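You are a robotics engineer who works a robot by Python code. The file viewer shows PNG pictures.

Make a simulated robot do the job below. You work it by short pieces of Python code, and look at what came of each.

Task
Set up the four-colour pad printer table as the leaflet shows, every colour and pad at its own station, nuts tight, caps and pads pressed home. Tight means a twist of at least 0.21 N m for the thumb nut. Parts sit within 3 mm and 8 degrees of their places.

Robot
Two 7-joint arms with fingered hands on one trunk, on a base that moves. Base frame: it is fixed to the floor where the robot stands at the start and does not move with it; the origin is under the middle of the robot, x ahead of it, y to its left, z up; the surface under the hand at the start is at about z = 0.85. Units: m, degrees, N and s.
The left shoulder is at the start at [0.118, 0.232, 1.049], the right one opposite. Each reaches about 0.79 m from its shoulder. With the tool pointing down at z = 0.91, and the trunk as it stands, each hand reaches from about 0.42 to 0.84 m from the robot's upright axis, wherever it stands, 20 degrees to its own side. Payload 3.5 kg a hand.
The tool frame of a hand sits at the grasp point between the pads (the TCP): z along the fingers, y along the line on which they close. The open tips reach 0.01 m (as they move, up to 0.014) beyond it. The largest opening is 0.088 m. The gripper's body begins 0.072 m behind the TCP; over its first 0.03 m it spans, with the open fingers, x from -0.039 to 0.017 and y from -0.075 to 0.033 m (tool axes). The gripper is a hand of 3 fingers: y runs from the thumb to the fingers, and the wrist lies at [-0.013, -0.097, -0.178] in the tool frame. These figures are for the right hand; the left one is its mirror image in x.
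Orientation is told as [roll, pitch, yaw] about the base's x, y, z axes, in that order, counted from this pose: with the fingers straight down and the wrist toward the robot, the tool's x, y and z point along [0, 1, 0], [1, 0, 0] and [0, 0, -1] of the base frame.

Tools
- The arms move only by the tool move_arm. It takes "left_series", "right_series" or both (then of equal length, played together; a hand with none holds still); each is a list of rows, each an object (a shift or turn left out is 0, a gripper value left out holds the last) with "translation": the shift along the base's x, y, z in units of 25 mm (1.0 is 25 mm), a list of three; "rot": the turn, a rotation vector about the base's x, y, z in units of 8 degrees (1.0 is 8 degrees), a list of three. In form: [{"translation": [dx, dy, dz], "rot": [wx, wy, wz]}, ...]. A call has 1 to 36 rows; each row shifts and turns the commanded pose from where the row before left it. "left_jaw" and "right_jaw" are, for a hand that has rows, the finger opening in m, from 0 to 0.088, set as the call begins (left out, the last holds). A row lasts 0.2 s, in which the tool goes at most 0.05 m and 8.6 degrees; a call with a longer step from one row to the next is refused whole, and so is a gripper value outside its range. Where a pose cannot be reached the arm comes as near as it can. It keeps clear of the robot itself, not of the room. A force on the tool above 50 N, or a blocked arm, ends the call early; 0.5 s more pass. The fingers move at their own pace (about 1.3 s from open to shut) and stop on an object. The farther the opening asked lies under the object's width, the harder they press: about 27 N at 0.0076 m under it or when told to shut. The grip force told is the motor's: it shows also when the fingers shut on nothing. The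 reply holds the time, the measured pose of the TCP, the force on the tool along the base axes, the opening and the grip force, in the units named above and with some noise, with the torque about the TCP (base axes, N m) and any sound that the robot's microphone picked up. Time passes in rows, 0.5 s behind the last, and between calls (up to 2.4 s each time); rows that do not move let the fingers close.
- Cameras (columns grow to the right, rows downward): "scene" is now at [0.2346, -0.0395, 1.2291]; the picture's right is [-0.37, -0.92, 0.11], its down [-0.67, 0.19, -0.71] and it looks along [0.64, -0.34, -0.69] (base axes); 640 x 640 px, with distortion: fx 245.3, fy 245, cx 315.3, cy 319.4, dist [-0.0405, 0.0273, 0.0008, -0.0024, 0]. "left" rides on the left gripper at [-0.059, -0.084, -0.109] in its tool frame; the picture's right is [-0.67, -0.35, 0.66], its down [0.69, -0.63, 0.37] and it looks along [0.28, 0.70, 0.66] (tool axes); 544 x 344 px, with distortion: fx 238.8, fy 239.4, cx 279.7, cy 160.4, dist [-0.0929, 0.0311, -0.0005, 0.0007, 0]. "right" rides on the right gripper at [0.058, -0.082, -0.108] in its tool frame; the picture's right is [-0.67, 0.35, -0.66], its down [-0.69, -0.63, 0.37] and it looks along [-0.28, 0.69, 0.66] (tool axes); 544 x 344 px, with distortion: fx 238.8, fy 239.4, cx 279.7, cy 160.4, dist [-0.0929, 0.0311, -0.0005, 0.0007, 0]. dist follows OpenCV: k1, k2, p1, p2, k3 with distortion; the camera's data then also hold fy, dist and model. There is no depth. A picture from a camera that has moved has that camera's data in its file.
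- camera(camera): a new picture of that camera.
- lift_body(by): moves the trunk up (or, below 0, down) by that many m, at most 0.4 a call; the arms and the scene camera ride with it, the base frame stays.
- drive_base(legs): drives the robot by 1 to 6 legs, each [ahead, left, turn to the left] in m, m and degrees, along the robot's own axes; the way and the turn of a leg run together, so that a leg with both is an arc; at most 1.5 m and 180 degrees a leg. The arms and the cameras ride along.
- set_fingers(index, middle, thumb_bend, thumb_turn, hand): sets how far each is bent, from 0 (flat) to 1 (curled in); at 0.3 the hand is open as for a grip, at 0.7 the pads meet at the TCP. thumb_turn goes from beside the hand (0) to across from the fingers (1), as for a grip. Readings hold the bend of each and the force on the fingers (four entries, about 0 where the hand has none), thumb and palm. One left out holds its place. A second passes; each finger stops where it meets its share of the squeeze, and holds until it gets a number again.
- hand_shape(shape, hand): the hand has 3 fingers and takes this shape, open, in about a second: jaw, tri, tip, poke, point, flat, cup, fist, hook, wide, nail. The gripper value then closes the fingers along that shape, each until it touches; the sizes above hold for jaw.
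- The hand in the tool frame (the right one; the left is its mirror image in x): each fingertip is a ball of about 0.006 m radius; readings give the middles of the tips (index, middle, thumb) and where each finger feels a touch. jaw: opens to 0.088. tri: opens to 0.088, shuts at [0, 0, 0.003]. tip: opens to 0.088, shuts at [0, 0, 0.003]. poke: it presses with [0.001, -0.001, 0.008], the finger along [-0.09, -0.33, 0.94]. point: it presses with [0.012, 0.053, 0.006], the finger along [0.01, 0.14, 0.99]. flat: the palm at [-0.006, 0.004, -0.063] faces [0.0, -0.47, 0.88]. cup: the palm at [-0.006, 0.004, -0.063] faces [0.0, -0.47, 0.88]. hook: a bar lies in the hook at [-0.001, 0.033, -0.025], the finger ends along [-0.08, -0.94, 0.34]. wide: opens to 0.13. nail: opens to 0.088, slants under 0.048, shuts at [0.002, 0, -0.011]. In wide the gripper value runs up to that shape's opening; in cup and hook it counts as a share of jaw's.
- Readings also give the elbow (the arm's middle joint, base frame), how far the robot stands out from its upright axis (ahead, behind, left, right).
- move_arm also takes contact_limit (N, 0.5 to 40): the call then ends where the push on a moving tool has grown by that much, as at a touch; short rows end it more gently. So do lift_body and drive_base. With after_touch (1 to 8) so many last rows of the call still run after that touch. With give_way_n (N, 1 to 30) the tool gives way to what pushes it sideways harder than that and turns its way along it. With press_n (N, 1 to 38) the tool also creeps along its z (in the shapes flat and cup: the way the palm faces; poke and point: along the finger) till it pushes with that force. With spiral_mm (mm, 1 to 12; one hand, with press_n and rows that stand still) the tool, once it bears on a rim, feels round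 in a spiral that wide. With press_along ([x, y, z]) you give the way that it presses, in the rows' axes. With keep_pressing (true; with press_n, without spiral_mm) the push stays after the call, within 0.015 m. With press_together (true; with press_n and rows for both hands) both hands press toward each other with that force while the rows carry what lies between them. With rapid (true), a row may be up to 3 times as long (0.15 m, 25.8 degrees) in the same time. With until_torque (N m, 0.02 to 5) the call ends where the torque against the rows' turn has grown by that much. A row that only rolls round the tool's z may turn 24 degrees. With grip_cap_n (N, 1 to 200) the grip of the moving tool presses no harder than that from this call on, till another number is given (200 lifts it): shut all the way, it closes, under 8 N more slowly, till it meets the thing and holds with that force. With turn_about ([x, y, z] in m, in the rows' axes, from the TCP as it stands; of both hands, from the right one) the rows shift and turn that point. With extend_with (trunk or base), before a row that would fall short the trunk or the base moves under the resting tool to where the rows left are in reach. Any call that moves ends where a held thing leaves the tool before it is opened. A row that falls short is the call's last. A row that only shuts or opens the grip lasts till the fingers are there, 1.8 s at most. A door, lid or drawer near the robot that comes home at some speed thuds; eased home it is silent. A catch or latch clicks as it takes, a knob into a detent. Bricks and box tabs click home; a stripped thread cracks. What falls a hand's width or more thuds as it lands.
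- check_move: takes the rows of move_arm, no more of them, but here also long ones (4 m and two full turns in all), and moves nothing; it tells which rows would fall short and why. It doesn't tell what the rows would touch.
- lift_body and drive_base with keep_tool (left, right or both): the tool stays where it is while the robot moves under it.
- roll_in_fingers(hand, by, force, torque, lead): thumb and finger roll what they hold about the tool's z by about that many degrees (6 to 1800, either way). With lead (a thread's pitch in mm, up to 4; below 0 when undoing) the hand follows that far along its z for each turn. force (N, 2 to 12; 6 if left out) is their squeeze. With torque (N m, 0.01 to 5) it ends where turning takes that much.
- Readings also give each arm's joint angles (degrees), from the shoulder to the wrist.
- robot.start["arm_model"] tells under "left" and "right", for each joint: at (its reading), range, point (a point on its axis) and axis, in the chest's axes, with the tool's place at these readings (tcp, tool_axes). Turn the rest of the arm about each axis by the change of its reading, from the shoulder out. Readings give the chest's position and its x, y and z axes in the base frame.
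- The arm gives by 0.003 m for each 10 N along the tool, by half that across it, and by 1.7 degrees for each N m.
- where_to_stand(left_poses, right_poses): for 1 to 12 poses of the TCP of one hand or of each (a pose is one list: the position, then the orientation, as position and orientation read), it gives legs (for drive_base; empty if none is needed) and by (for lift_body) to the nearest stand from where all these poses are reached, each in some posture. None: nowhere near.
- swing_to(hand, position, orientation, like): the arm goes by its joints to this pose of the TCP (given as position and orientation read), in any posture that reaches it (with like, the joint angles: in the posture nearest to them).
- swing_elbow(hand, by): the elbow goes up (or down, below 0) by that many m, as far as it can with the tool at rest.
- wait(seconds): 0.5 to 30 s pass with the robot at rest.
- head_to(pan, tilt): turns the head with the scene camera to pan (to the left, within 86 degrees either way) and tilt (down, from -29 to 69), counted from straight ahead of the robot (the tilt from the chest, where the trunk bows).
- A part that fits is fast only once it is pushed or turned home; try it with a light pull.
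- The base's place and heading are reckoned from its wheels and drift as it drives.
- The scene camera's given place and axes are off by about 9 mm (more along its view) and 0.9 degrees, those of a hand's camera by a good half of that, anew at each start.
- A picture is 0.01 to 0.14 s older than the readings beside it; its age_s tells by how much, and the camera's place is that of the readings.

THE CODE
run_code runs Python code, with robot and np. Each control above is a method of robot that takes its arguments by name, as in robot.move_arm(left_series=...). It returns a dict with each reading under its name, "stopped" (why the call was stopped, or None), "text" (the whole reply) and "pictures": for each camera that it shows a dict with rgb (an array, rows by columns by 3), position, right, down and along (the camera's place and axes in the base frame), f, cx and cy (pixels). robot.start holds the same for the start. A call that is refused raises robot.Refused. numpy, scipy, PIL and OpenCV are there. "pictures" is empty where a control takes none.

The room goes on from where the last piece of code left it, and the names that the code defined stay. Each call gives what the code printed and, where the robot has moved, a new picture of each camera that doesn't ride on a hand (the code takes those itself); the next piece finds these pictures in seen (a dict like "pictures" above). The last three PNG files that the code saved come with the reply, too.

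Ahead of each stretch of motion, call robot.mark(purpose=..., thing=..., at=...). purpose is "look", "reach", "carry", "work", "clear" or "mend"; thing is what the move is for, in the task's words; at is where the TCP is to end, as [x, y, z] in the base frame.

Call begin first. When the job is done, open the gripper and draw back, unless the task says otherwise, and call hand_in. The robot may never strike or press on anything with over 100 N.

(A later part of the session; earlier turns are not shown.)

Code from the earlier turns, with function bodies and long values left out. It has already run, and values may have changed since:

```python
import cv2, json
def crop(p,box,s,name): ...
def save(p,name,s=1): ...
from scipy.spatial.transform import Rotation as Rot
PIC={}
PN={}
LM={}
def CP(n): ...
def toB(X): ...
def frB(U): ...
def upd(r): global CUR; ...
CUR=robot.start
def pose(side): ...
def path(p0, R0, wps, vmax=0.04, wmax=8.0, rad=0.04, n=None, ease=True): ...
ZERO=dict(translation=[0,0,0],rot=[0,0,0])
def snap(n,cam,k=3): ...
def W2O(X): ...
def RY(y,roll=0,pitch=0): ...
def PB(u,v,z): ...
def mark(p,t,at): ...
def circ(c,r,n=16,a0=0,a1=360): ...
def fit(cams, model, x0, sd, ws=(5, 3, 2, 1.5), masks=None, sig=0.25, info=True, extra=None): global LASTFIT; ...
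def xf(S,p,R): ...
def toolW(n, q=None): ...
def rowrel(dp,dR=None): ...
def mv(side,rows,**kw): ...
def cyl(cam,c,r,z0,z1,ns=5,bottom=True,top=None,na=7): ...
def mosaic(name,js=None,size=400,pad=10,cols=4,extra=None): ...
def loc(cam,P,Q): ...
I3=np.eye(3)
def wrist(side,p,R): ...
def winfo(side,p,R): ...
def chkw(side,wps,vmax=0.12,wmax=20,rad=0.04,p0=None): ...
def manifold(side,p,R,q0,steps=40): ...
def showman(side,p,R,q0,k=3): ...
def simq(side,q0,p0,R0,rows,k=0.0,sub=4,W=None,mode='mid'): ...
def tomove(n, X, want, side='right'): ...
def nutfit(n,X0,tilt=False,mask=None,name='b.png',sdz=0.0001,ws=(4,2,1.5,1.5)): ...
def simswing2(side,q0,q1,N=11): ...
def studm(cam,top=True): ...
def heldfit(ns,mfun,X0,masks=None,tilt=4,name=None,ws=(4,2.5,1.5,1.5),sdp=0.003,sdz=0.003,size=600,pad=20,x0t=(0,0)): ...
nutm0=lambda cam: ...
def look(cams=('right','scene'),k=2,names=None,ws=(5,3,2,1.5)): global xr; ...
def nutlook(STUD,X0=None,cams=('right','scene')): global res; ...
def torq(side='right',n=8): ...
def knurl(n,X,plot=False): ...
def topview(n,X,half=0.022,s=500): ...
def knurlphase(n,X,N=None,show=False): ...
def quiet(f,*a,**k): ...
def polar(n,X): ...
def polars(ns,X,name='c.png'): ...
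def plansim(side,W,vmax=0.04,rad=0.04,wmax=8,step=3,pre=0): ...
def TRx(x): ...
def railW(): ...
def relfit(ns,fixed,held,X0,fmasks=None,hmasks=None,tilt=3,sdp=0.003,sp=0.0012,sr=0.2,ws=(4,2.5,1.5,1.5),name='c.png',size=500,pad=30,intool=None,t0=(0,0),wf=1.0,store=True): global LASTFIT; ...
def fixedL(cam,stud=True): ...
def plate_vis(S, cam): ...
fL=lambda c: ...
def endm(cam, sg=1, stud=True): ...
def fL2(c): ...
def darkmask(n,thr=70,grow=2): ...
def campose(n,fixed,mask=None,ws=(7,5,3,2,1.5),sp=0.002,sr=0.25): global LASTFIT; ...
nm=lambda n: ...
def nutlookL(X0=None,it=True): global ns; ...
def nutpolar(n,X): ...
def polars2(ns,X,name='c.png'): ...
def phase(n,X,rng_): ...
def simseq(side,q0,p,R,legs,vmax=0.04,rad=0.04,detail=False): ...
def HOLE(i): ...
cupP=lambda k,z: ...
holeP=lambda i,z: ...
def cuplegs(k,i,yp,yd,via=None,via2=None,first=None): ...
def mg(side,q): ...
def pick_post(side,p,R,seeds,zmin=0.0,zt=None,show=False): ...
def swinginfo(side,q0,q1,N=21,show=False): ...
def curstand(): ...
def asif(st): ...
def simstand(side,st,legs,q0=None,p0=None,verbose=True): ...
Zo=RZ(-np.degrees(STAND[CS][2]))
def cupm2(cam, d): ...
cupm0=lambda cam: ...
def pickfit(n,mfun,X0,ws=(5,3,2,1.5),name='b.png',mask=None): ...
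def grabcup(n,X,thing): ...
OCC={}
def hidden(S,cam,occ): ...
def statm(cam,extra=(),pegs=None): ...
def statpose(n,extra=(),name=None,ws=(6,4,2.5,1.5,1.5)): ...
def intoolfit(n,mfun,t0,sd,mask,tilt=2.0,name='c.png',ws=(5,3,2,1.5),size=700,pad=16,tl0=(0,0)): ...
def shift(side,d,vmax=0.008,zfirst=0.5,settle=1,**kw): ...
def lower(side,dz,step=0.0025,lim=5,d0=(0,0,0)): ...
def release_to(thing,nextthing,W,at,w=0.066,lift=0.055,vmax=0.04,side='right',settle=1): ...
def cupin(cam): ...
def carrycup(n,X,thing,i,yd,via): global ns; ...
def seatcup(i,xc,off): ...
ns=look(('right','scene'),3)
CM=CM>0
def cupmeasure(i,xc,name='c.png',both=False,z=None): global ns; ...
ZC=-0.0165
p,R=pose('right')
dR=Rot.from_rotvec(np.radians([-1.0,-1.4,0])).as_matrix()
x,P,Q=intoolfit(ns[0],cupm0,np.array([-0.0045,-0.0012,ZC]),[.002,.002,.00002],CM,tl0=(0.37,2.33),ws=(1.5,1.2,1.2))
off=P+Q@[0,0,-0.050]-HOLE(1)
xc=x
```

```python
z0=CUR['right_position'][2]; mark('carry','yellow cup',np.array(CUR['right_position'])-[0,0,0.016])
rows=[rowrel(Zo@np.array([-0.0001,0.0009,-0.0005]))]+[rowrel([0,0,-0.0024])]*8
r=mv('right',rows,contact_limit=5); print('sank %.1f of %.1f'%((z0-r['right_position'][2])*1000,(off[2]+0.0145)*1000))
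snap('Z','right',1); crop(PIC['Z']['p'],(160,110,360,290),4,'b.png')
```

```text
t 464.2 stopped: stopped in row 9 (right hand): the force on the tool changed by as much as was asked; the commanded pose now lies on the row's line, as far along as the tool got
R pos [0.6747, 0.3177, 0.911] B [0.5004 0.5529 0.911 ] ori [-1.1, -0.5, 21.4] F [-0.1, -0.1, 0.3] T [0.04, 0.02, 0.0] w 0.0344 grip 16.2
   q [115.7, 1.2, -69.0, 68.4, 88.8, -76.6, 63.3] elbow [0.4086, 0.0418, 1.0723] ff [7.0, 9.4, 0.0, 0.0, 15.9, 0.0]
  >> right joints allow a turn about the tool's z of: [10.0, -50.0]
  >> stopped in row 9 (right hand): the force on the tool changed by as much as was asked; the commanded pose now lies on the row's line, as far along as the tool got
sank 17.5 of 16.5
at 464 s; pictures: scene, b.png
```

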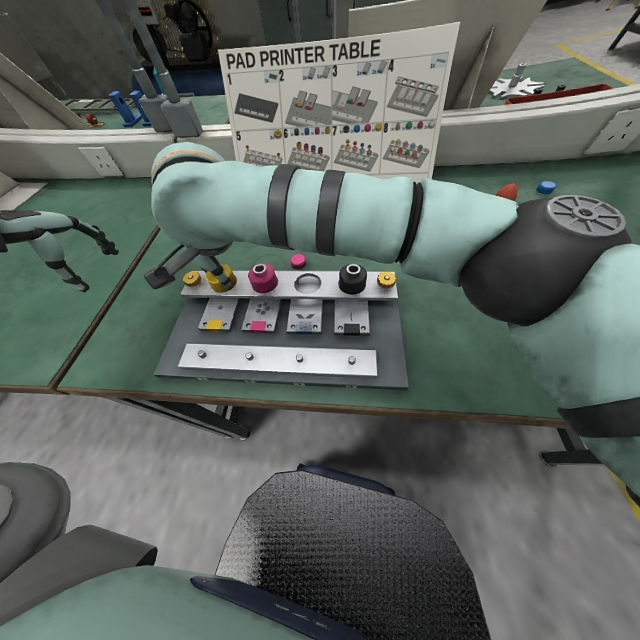

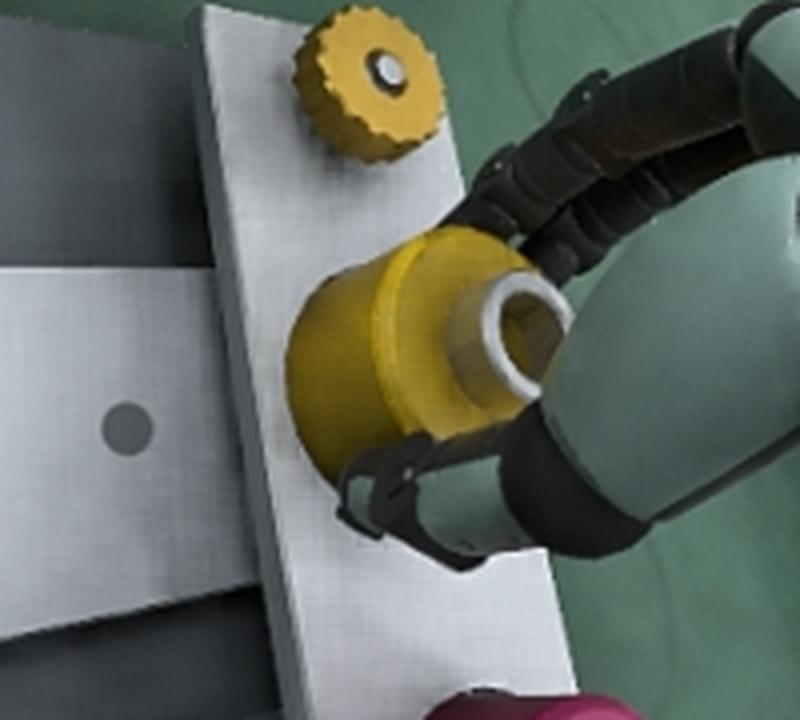

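```python
OCC['cup1']=(HOLE(1)[:2],0.025,0.89,0.93)
r=release_to('yellow cup','blue cup',[(PB(0.50,0.08,0.975),RY(2)),(cupP('cupB',0.96),RY(-33)),(cupP('cupB',0.945),RY(-33))],cupP('cupB',0.884),lift=0.06,vmax=0.045,settle=2)
ns=look(('right','scene'),3); X=pickfit(ns[0],cupm0,np.r_[LM['cupB'][:2],0.9005],mask=np.zeros((344,544),bool))
statpose(ns[1]); xx=heldfit([ns[1]],cupin,HOLE(1)+[0,0,0.036],tilt=0.01,sdp=0.0004,name=None); print('placed',(xx[:3]-HOLE(1))*1000,xx[2]); save(PIC[ns[0]]['p'],'a.png',2.5)
```

```text
23 every row is in reach
   [117.   1. -68.  68.  91. -78.  63.] elb [0.365 0.2   1.079] tcp [0.5   0.552 0.928]
   [ 84. 109. -72.  84. 109. -63.  43.] elb [ 0.073 -0.189  1.126] tcp [ 0.433 -0.324  0.945]
t 471.2 stopped: None
R pos [0.2719, -0.4684, 0.9466] B [ 0.4313 -0.3276  0.9466] ori [-0.3, 0.2, -56.5] F [-0.2, 0.6, 0.6] T [-0.02, 0.0, 0.02] w 0.0663 grip 0.0
   q [79.6, 108.1, -66.2, 83.7, 108.9, -64.1, 43.5] elbow [-0.0082, -0.2026, 1.125] ff [0.0, 0.1, 0.0, 0.0, 0.0, 0.0]
  >> right joints allow a turn about the tool's z of: [100.0, -70.0]
  fit n=89/90 med 0.19 px, inl 0.88 sd [0.     0.0001 0.0001 0.001  0.001 ]
part [ 0.4371 -0.3175  0.9005] in tool [ 2.3 -0.9 46.1]
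P77 corr [-0.27  0.64 -1.28] [-0.14  0.01 -0.12] n 731 med 0.15
  fit n=71/72 med 0.23 px, inl 0.92 sd [0.0004 0.0002 0.0004 0.01   0.01  ]
placed [ 0.0869  0.2602 35.5166] 0.9261165708639628
at 471 s; pictures: scene, b.png, a.png
```

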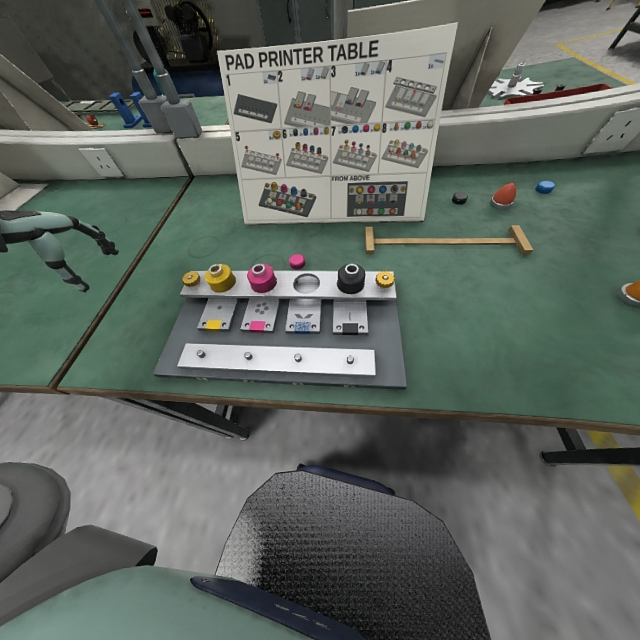

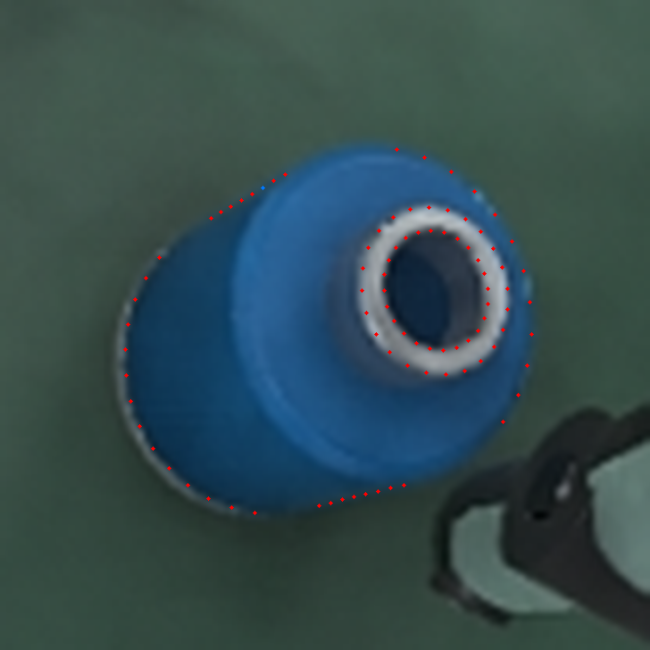

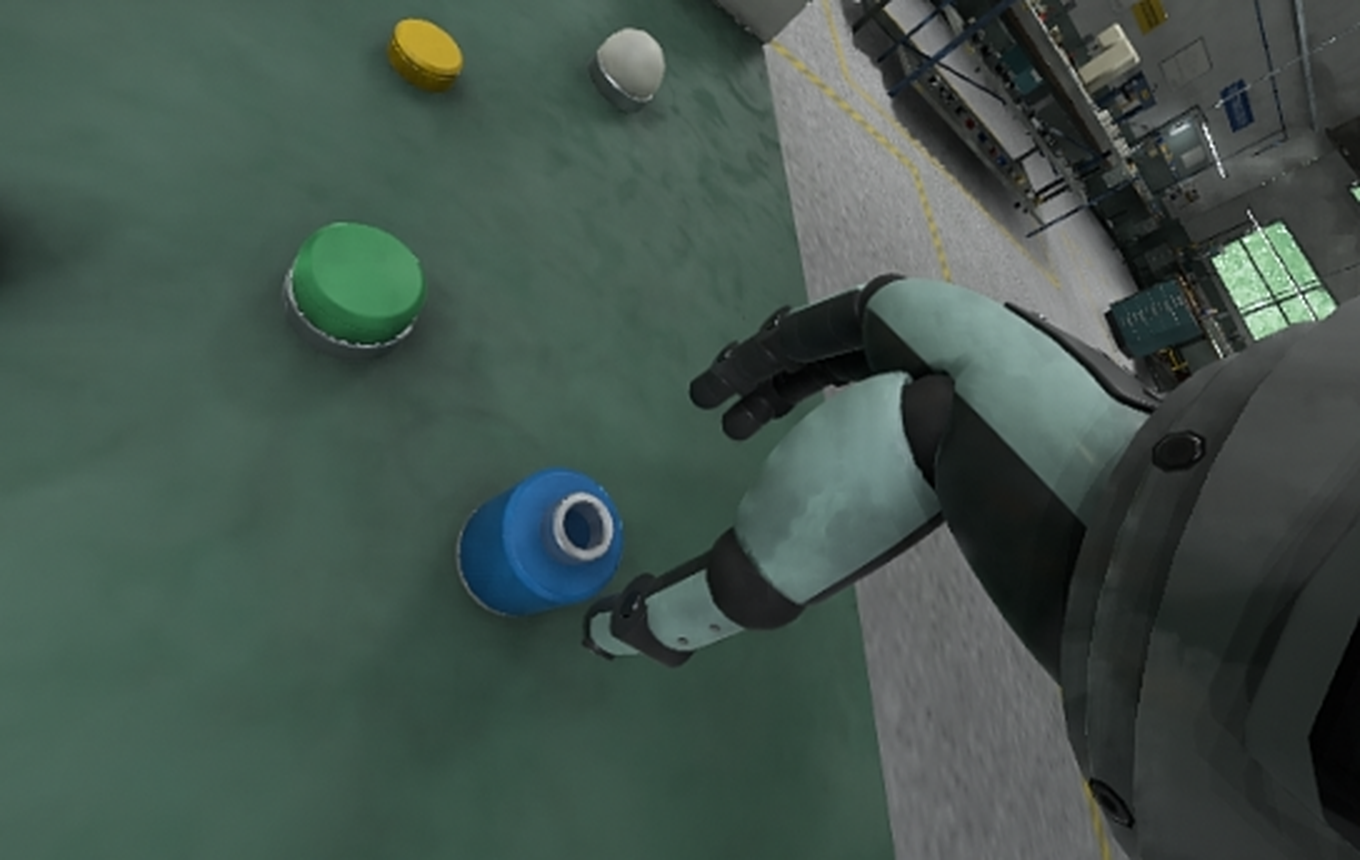

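```python
def grabcup(n,X,thing):
    d=tomove(n,X,[0,0,-0.016]); p,R=pose('right'); mark('reach',thing,p+d)
    r=upd(robot.move_arm(right_series=path(p,R,[(p+d*[1,1,0.4],None),(p+d,None)],vmax=0.02,rad=0.015)))
    snap('Z','right',2); PN.pop('Z',None); p,R=toolW('Z'); xg,P,Q=intoolfit('Z',cupm0,[0,0,p[2]-0.9003],[.003,.003,.00002],CM,name=None,tilt=0.01)
    d=tomove('Z',P,[0.0005,0,-0.016]); d[2]=0
    r=mv('right',[rowrel(d)]+[ZERO]*4,right_jaw=0.03); print(r['right_fingertips'],r['right_touch']); return r
def cupmeasure(i,xc,name='c.png',both=False,z=None,ws=(1.8,1.3,1.2)):
    global ns
    ns=look(('right','scene') if both else ('right',),2); p,R=toolW(ns[0]); ex=[(p[:2],0.027,p[2]-0.036,p[2]+0.02)]
    statpose(ns[0],ex)
    x,P,Q=intoolfit(ns[0],cupm0,np.r_[xc[:2],ZC if z is None else z],[.002,.002,.00002],CM,name=name,tl0=xc[3:],ws=(3,2,1.5) if both else ws)
    bot=P+Q@[0,0,-0.050]; off=bot-HOLE(i); print('bottom off hole',(off*1000).round(2)); return x,off
xc,off=carrycup(ns[0],X,'blue cup',3,35,[(PB(0.50,0.05,0.99),RY(2))]); save(PIC[ns[0]]['p'],'b.png',2)
```

```text
fit n=59/90 med 0.32 px, inl 0.90 sd [0.0001 0.0001 0.     0.01   0.01  ]
in tool [ -0.81   0.31 -17.6 ] tilt [-0.  0.] world tilt [ 0.37 -0.01]
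t 474.1 stopped: None
R pos [0.2745, -0.465, 0.8836] B [ 0.4323 -0.3235  0.8836] ori [-0.3, 0.2, -56.5] F [0.0, -0.1, 0.1] T [0.0, -0.03, -0.02] w 0.035 grip 17.5
   q [72.9, 107.2, -69.7, 86.9, 102.3, -51.9, 45.2] elbow [-0.0067, -0.2072, 1.1162] ff [8.7, 8.7, 0.0, 0.0, 16.9, 0.0]
  >> right joints allow a turn about the tool's z of: [120.0, -80.0]
[[0.0078, 0.024, 0.0032], [-0.007, 0.0234, 0.003], [-0.0001, -0.026, 0.0028]] [[0.0068, 0.0215, 0.0034], [-0.0055, 0.0205, 0.0026], [0.0008, -0.023, 0.0032]]
  fit n=61/90 med 0.27 px, inl 0.87 sd [0.0001 0.0001 0.0001 0.2077 0.1754]
in tool [  0.23  -0.5  -18.03] tilt [ 0.02 -0.12] world tilt [0.47 0.08]
23 every row is in reach
   [ 74. 108. -69.  87. 104. -55.  45.] elb [ 0.075 -0.194  1.117] tcp [ 0.432 -0.324  0.9  ]
   [109.  28. -66.  99.  93. -88.  80.] elb [0.375 0.052 1.075] tcp [0.5   0.397 0.936]
t 479.4 stopped: None
R pos [0.6151, 0.1741, 0.9374] B [0.5007 0.3975 0.9374] ori [0.0, -0.3, 10.8] F [0.9, 0.3, -1.3] T [0.01, -0.02, 0.02] w 0.0344 grip 16.3
   q [111.7, 29.2, -69.4, 99.9, 92.7, -84.6, 80.3] elbow [0.3636, -0.0946, 1.0935] ff [7.6, 7.3, 0.1, 0.0, 14.7, 0.2]
  >> right joints allow a turn about the tool's z of: [70.0, -120.0]
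R78 corr [ 0.76 -1.18 -2.58] [ 0.02 -0.02 -0.09] n 414 med 0.18
  fit n=62/90 med 0.23 px, inl 0.81 sd [0.0001 0.0001 0.     0.1825 0.1708]
in tool [ -0.87   0.23 -16.5 ] tilt [0.77 0.94] world tilt [ 0.63 -0.88]
bottom off hole [ 1.47  1.63 10.36]
at 479 s; pictures: scene, a.png, c.png, b.png
```

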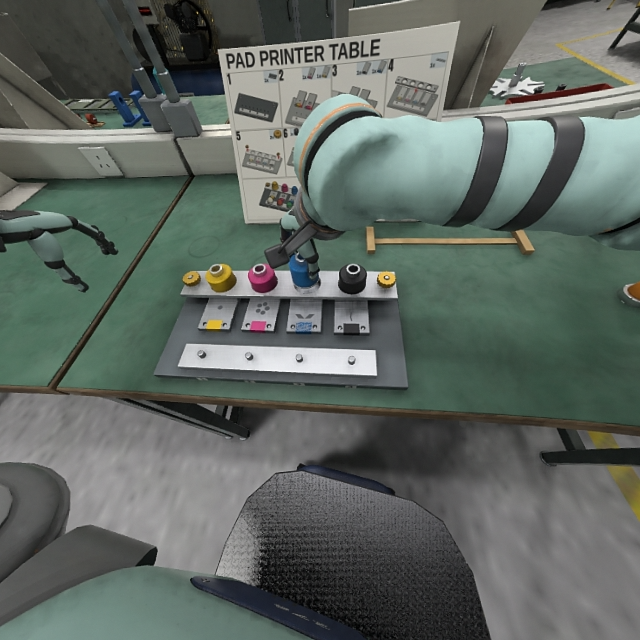

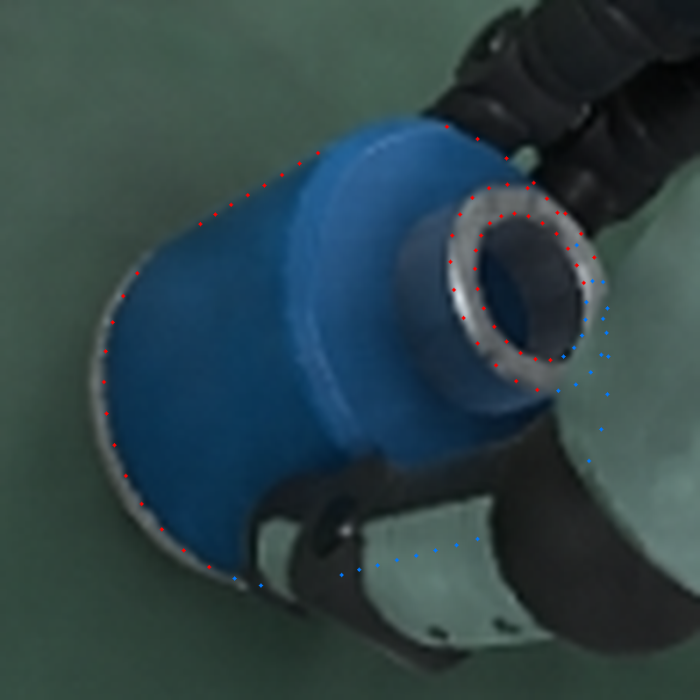

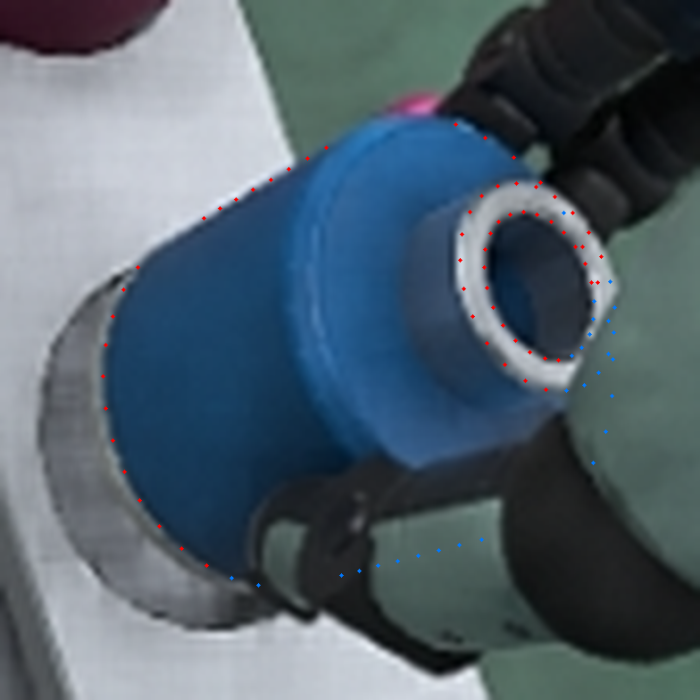

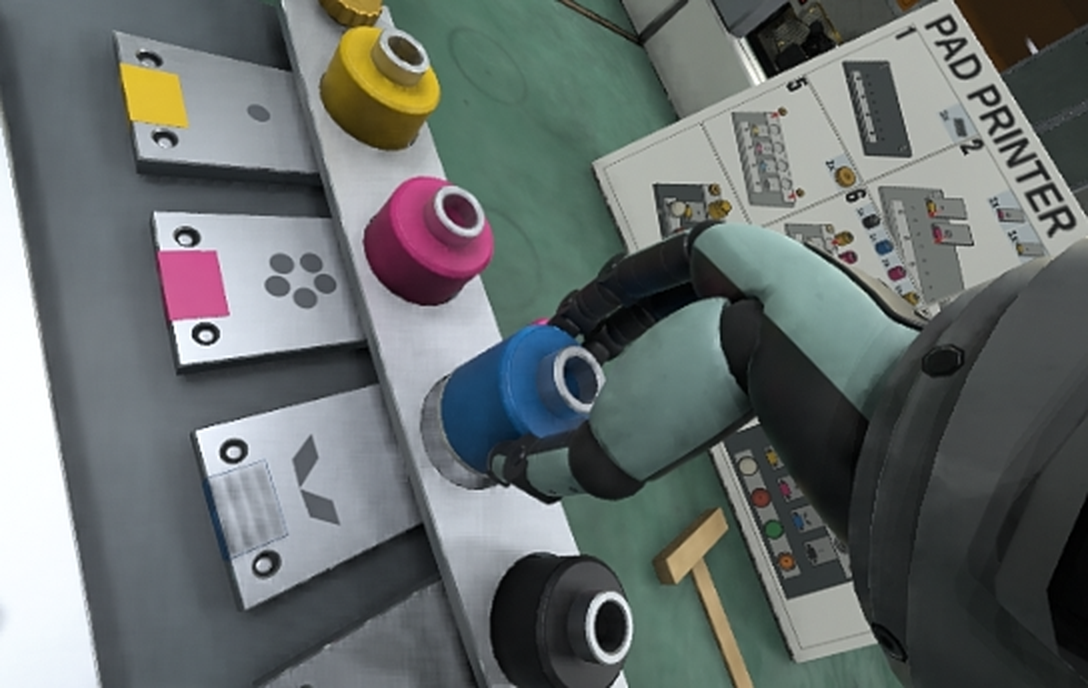

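```python
ZC=-0.0176
xc,P,Q=intoolfit(ns[0],cupm0,np.r_[xc[:2]+[0.0005,-0.0008],ZC],[.002,.002,.00002],CM,tl0=xc[3:],ws=(1.8,1.3,1.2),name=None); off=P+Q@[0,0,-0.050]-HOLE(3); print(off*1000)
r=shift('right',Zo@(np.array([0,0,0.0035])-off),vmax=0.005,settle=0)
xc,off=cupmeasure(3,xc)
if np.hypot(*off[:2])<1.2e-3:
    z0=CUR['right_position'][2]
    r=lower('right',off[2]+0.0156+0.002,d0=-Zo@np.r_[off[:2],0]*0.6); print('sank %.1f of %.1f'%((z0-r['right_position'][2])*1000,(off[2]+0.0145)*1000))
    snap('Z','right',1); crop(PIC['Z']['p'],(160,110,360,290),4,'b.png')
```

```text
fit n=58/90 med 0.21 px, inl 0.91 sd [0.0001 0.0001 0.     0.1867 0.1681]
in tool [ -0.42  -0.78 -17.6 ] tilt [0.13 0.61] world tilt [-0.07 -0.69]
[ 0.9896  1.6914 11.4519]
t 480.8 stopped: None
R pos [0.6129, 0.1714, 0.9275] B [0.4997 0.3941 0.9275] ori [-0.2, -0.2, 11.3] F [0.7, 0.1, -0.9] T [0.03, 0.01, -0.01] w 0.0346 grip 16.5
   q [110.4, 29.7, -69.7, 100.9, 91.5, -83.9, 79.9] elbow [0.3598, -0.0991, 1.0875] ff [7.3, 8.7, 0.0, 0.1, 15.2, 0.0]
  >> right joints allow a turn about the tool's z of: [70.0, -120.0]
R79 corr [ 0.96  0.35 -1.64] [ 0.03 -0.08 -0.1 ] n 418 med 0.20
  fit n=61/90 med 0.22 px, inl 0.84 sd [0.0001 0.0001 0.     0.1778 0.1636]
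in tool [  0.17  -0.79 -17.6 ] tilt [ 0.29 -0.18] world tilt [-0.11  0.2 ]
bottom off hole [-1.03 -1.5   2.43]
at 481 s; pictures: scene, c.png
```

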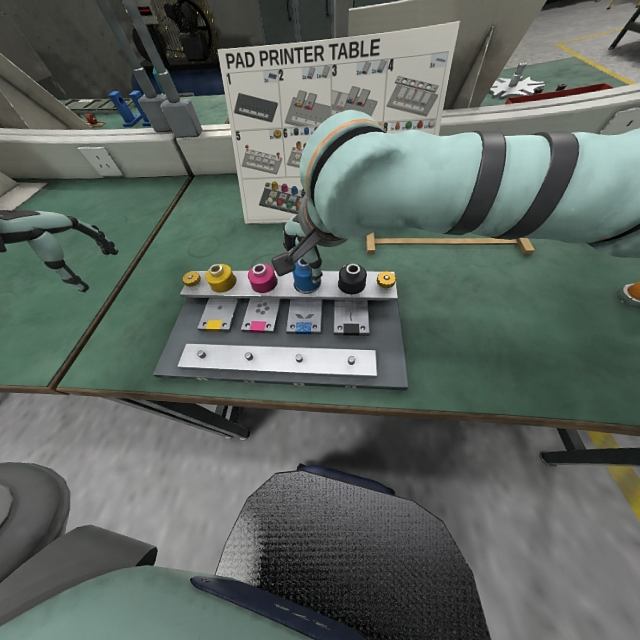

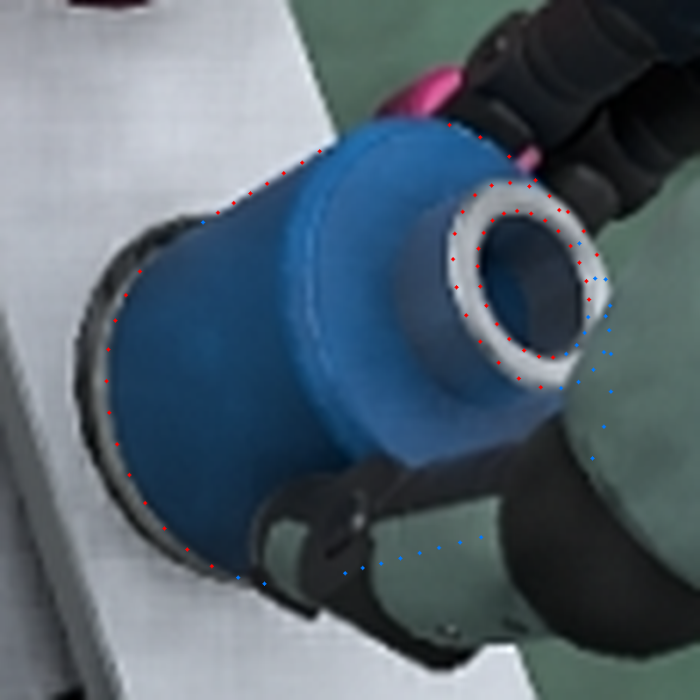

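```python
z0=CUR['right_position'][2]; mark('carry','blue cup',np.array(CUR['right_position'])-[0,0,0.017])
rows=[rowrel(Zo@np.array([0.0009,0.0013,-0.0003])),rowrel([0,0,-0.001])]+[rowrel([0,0,-0.0024])]*8
r=mv('right',rows,contact_limit=5); print('sank %.1f of %.1f'%((z0-r['right_position'][2])*1000,(off[2]+0.0145)*1000))
snap('Z','right',1); crop(PIC['Z']['p'],(160,110,360,290),4,'b.png')
```

```text
t 482.5 stopped: stopped in row 6 (right hand): the force on the tool changed by as much as was asked; the commanded pose now lies on the row's line, as far along as the tool got
R pos [0.6127, 0.1723, 0.9232] B [0.4992 0.3949 0.9232] ori [-0.2, -0.2, 11.3] F [0.5, -0.5, -0.9] T [0.01, -0.05, 0.01] w 0.0348 grip 17.5
   q [110.0, 29.3, -70.0, 100.8, 90.7, -83.6, 80.0] elbow [0.3583, -0.0978, 1.0858] ff [8.2, 9.5, 0.0, 0.0, 16.2, 0.0]
  >> right joints allow a turn about the tool's z of: [70.0, -120.0]
  >> stopped in row 6 (right hand): the force on the tool changed by as much as was asked; the commanded pose now lies on the row's line, as far along as the tool got
sank 4.3 of 16.9
at 483 s; pictures: scene, b.png
```

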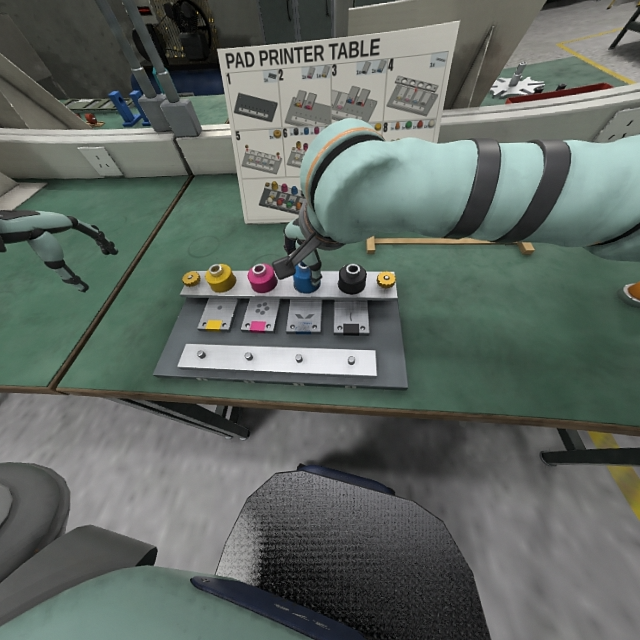

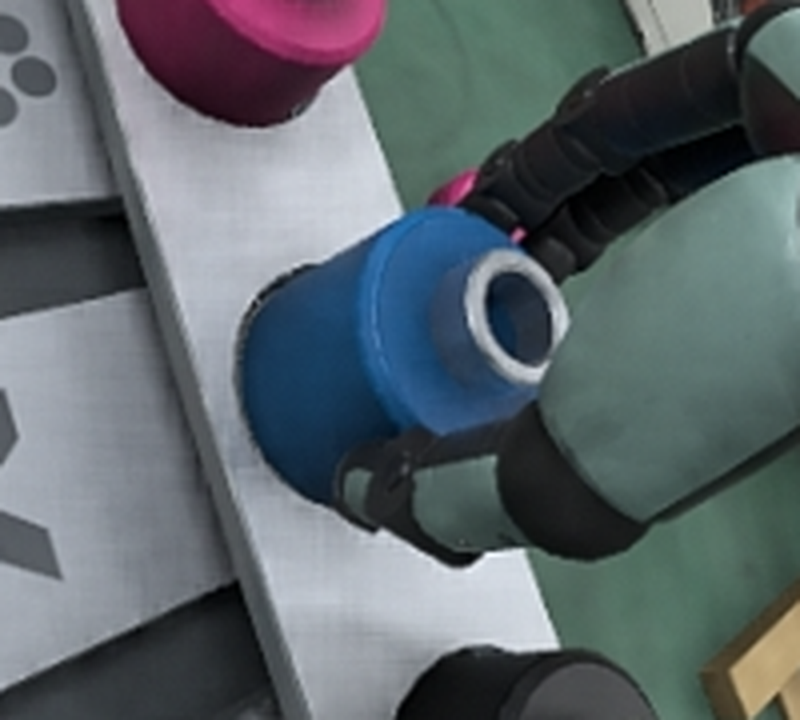

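```python
xc,off=cupmeasure(3,xc)
```

```text
R80 corr [ 1.47 -0.97 -2.98] [ 0.01 -0.13 -0.11] n 416 med 0.21
  fit n=57/90 med 0.31 px, inl 0.74 sd [0.0001 0.0001 0.     0.1761 0.1918]
in tool [  0.15  -0.67 -17.6 ] tilt [0.75 0.61] world tilt [ 0.46 -0.46]
bottom off hole [-1.03 -0.75 -2.62]
at 483 s; pictures: c.png
```

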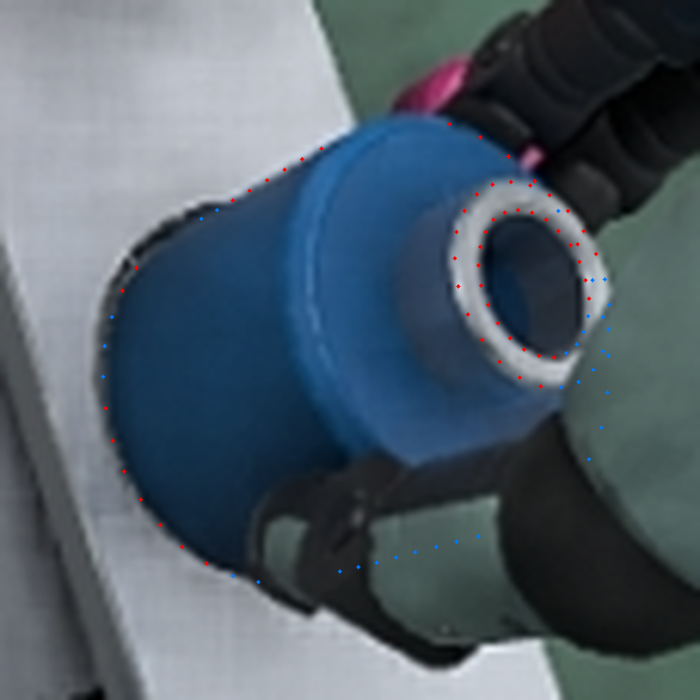

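```python
z0=CUR['right_position'][2]
rows=[rowrel(Zo@np.array([0.001,0.0009,0.0])),ZERO]+[rowrel([0,0,-0.0022])]*7
r=mv('right',rows,contact_limit=6); print('sank %.1f of %.1f'%((z0-r['right_position'][2])*1000,(off[2]+0.0145)*1000))
snap('Z','right',1); crop(PIC['Z']['p'],(160,110,360,290),4,'b.png')
```

```text
t 484.7 stopped: None
R pos [0.6155, 0.1746, 0.91] B [0.5009 0.3981 0.91  ] ori [-0.2, -0.3, 11.3] F [0.7, 0.5, 2.7] T [0.0, 0.0, -0.01] w 0.0345 grip 15.4
   q [108.6, 28.7, -70.8, 100.7, 88.6, -82.8, 80.1] elbow [0.3621, -0.0985, 1.076] ff [8.3, 8.1, 0.0, 0.0, 15.0, 0.1]
  >> right joints allow a turn about the tool's z of: [70.0, -120.0]
sank 13.2 of 11.9
at 485 s; pictures: scene, b.png
```

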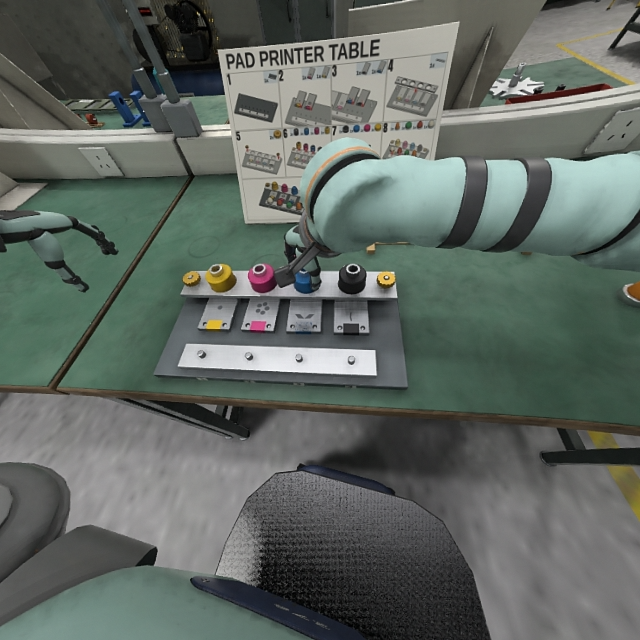

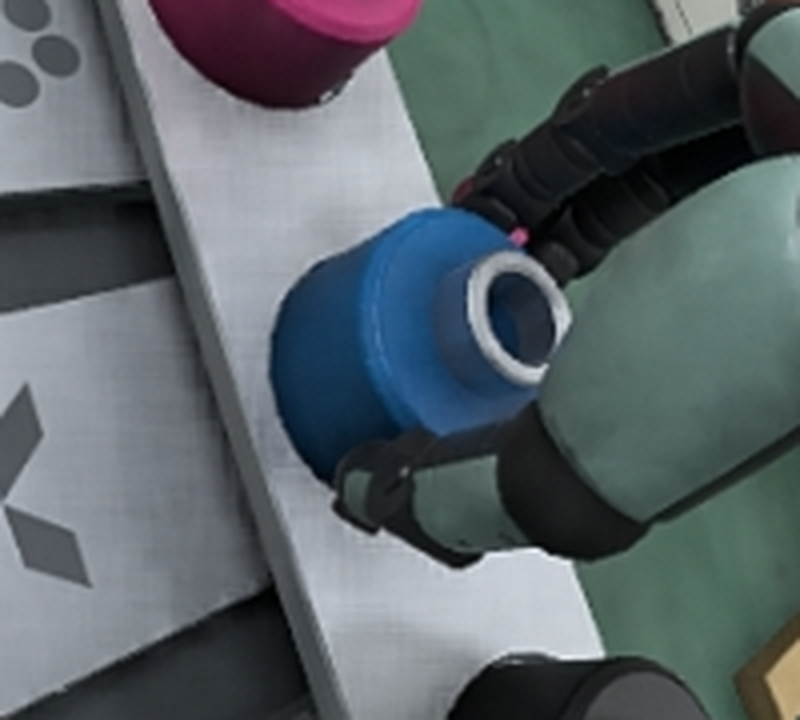

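```python
OCC['cup3']=(HOLE(3)[:2],0.025,0.89,0.93)
LM['capM']=frB((0.5800,0.4367,0.864))
capP=lambda k,z:W2O(np.r_[LM[k][:2],z])
p,R=pose('right')
print(chkw('right',[(p+[0,0,0.05],None),(capP('capM',0.955),RY(68)),(capP('capM',0.862),None),(capP('capM',0.96),None),(holeP(2,0.96),RY(50)),(holeP(2,0.925),None)]))
r=release_to('blue cup','magenta cap',[(capP('capM',0.96),RY(68)),(capP('capM',0.935),RY(68))],capP('capM',0.862),w=0.06,lift=0.05,vmax=0.03,settle=2)
ns=look(('right','scene'),3); statpose(ns[0]); statpose(ns[1]); save(PIC[ns[0]]['p'],'a.png',2.5)
def capm(cam,d):
    R,ch,hh=d; a=np.degrees(np.arctan2(cam[1],cam[0]))
    return np.vstack([cyl(cam,np.zeros(2),R,-hh,-ch,3,True,None,14),circ((0,0,-ch*0.3),R-ch*0.5,14,a+105,a+255),circ((0,0,0),R-ch,12,a-70,a+70)])
cams=[CP(n) for n in [ns[0],'L4r','R4r','R33','R64']]
x=fit(cams,lambda x:[xf(capm(loc(c['position'],x[:3],I3),x[3:]),x[:3],I3) for c in cams],np.r_[LM['capM'],0.0157,0.002,0.014],[.002]*3+[.002,.001,.002],ws=(3,2,1.5,1.2))
print(toB(x[:3]),x[3:].round(4)); mosaic('c.png',size=500,cols=3)
```

```text
(4, 'every row is in reach')
8 every row is in reach
   [110.  29. -70. 100.  91. -84.  80.] elb [0.375 0.051 1.081] tcp [0.501 0.398 0.922]
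   [106.  14. -56.  59. 110. -81.  11.] elb [0.381 0.119 1.047] tcp [0.588 0.427 0.935]
t 488.5 stopped: None
R pos [0.7047, 0.1684, 0.9326] B [0.5856 0.4267 0.9326] ori [0.3, -0.1, 44.2] F [0.7, 0.5, 0.1] T [0.01, 0.01, -0.01] w 0.0606 grip 0.1
   q [106.0, 14.3, -56.0, 60.2, 109.4, -80.1, 11.6] elbow [0.3935, -0.0366, 1.0477] ff [0.1, 0.0, 0.1, 0.0, 0.1, 0.0]
  >> right joints allow a turn about the tool's z of: [80.0, -30.0]
R81 corr [ 1.8  -0.7  -0.12] [-0.39 -0.11  0.08] n 199 med 0.18
P81 corr [-0.62  0.61 -1.53] [-0.19 -0.07 -0.11] n 695 med 0.16
  fit n=219/230 med 0.19 px, inl 0.85 sd [0.0001 0.     0.0001 0.0001 0.0001 0.0001]
[0.5811 0.437  0.862 ] [0.0157 0.0017 0.0139]
at 489 s; pictures: scene, a.png, c.png
```

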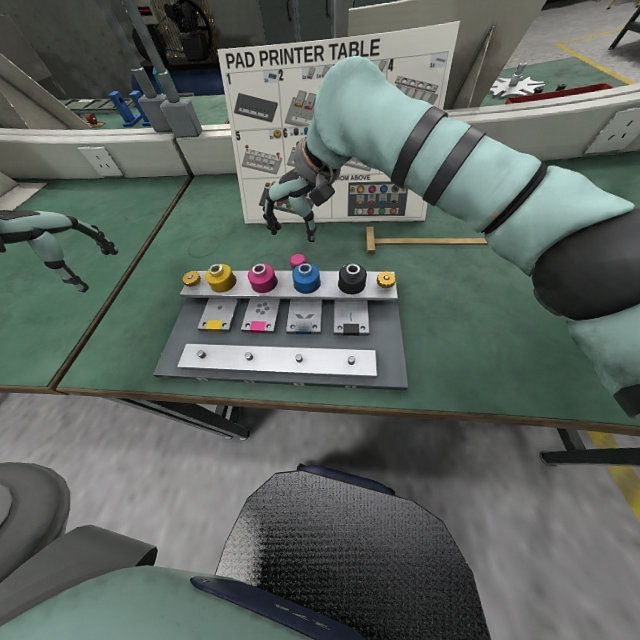

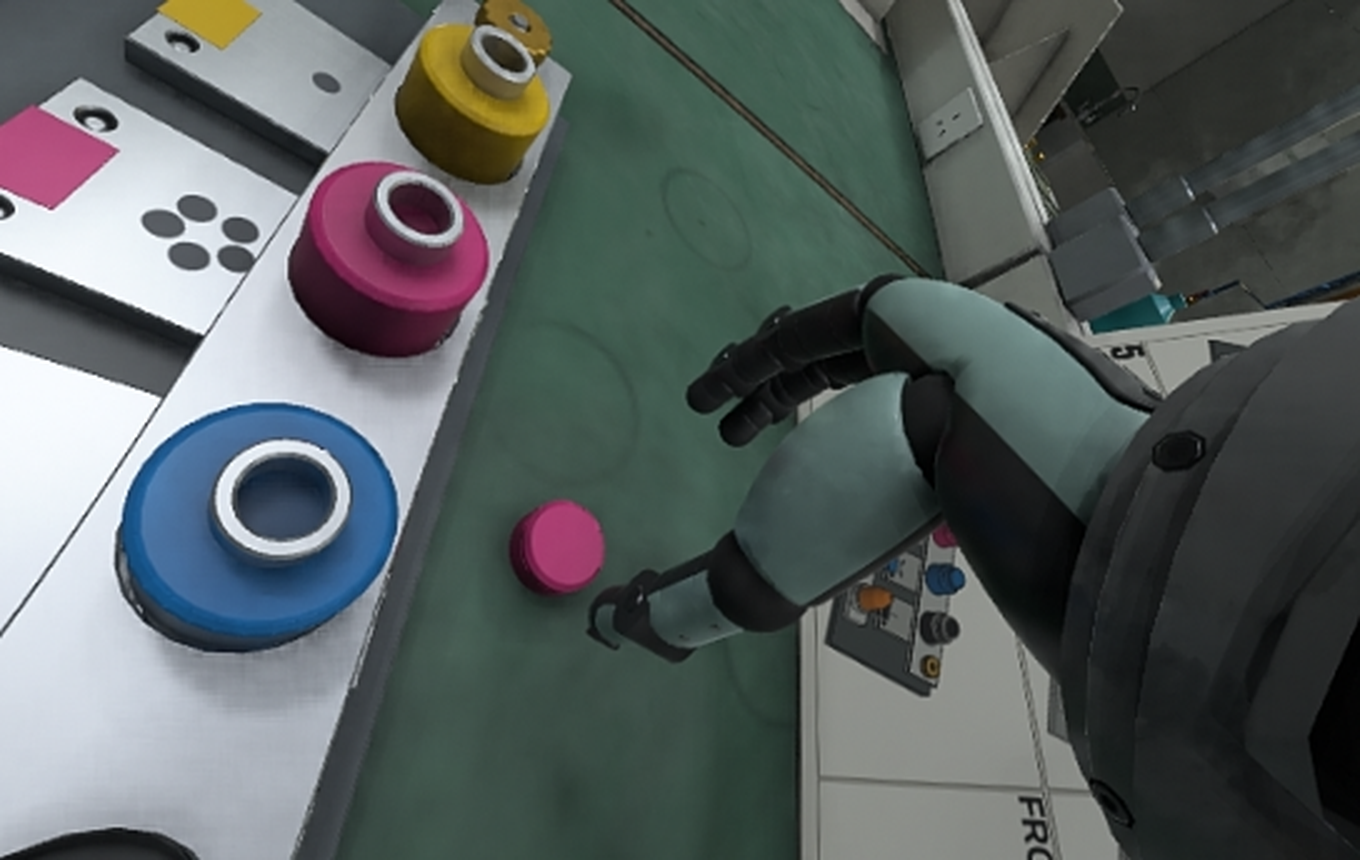

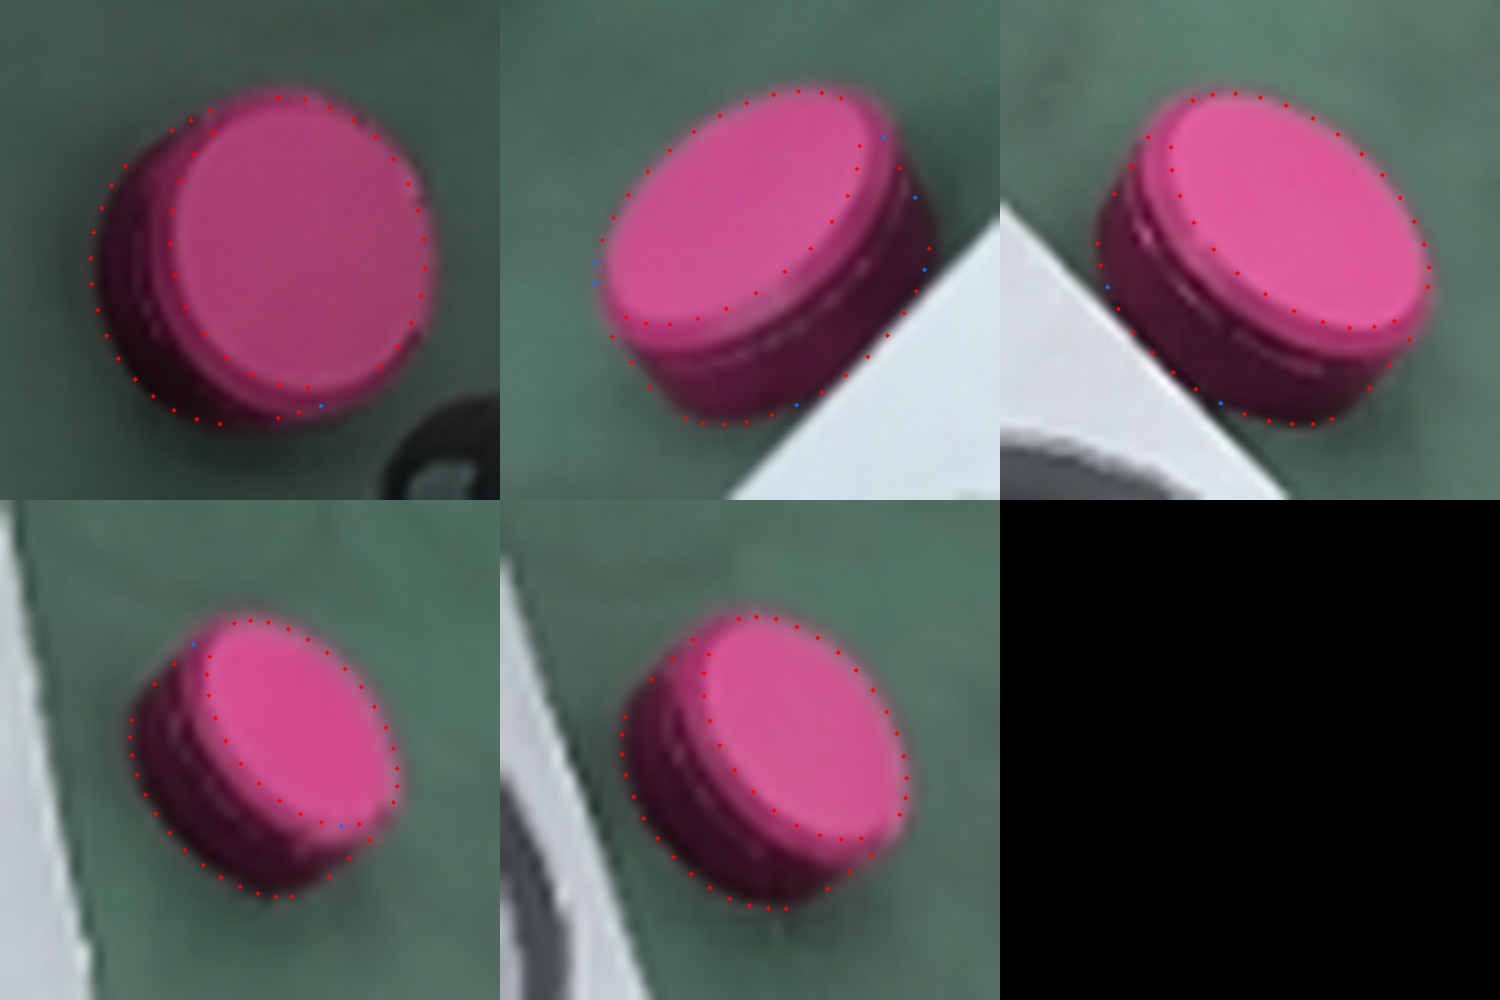

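```python
CAPD=np.array([0.0157,0.0017,0.0132]); capm0=lambda cam:capm(cam,CAPD); CAPZ=0.8628
KM=np.zeros((344,544),np.uint8); cv2.fillPoly(KM,[np.array([(244,216),(252,209),(268,207),(274,209),(290,205),(296,198),(330,190),(330,260),(236,262)])],1); KM=KM>0
def grabcap(n,X,thing,w0=0.05):
    d=tomove(n,X,[0,0,-0.0008]); p,R=pose('right'); mark('reach',thing,p+d)
    r=upd(robot.move_arm(right_series=path(p,R,[(p+d*[1,1,0.4],None),(p+d,None)],vmax=0.02,rad=0.015)+[ZERO],right_jaw=w0)); print(r['right_position'],r['right_contact_force'],r['stopped'])
    snap('Z','right',2); PN.pop('Z',None); p,R=toolW('Z'); xg,P,Q=intoolfit('Z',capm0,[0,0,p[2]-CAPZ],[.003,.003,.00002],CM,name='a.png',tilt=0.01)
    d=tomove('Z',P,[0.0,0,-0.0015]); d[2]=np.clip(d[2],-0.001,0.001)*0.7; print(d)
    r=mv('right',[rowrel(d)]+[ZERO]*5,right_jaw=0.012); print(r['right_fingertips'],r['right_touch'])
    snap('Z2','right',2); PN.pop('Z2',None); p,R=toolW('Z2'); xg,P,Q=intoolfit('Z2',capm0,[0,0,p[2]-CAPZ],[.003,.003,.00002],KM,name='b.png',tilt=2,ws=(3,2,1.5))
    return r,xg
X=pickfit(ns[0],capm0,np.r_[x[:2],CAPZ],mask=np.zeros((344,544),bool),name=None)
r,xg=grabcap(ns[0],X,'magenta cap')
```

```text
fit n=46/46 med 0.25 px, inl 0.87 sd [0.0001 0.0001 0.0001 0.001  0.001 ]
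part [0.5811 0.4366 0.8628] in tool [-3.4  2.1 68.6]
[0.7086, 0.1657, 0.8625] [-1.1, -0.7, -0.9] None
  fit n=40/46 med 0.38 px, inl 0.75 sd [0.0001 0.0001 0.     0.01   0.01  ]
in tool [1.56 1.63 0.16] tilt [-0.  0.] world tilt [ 0.13 -0.27]
[ 0.0001  0.0023 -0.0007]
t 491.6 stopped: None
R pos [0.7103, 0.1689, 0.8622] B [0.5905 0.4293 0.8622] ori [0.3, -0.1, 44.1] F [-1.0, -0.8, 0.2] T [0.0, 0.02, 0.04] w 0.0236 grip 18.1
   q [99.1, 11.8, -57.9, 59.3, 102.6, -73.8, 7.2] elbow [0.3865, -0.0361, 1.0068] ff [9.3, 7.3, 0.0, 0.0, 16.7, 0.0]
  >> right joints allow a turn about the tool's z of: [90.0, -30.0]
[[0.0074, 0.0184, 0.0034], [-0.008, 0.0166, 0.0035], [0.0005, -0.0194, 0.0022]] [[0.0059, 0.0153, 0.0033], [-0.007, 0.0144, 0.0028], [-0.0004, -0.0165, 0.002]]
  fit n=30/46 med 0.22 px, inl 0.87 sd [0.0001 0.0001 0.     0.5281 0.6265]
in tool [-0.17  1.32 -1.35] tilt [ 0.12 -1.92] world tilt [-1.2   1.13]
at 492 s; pictures: scene, a.png, b.png
```

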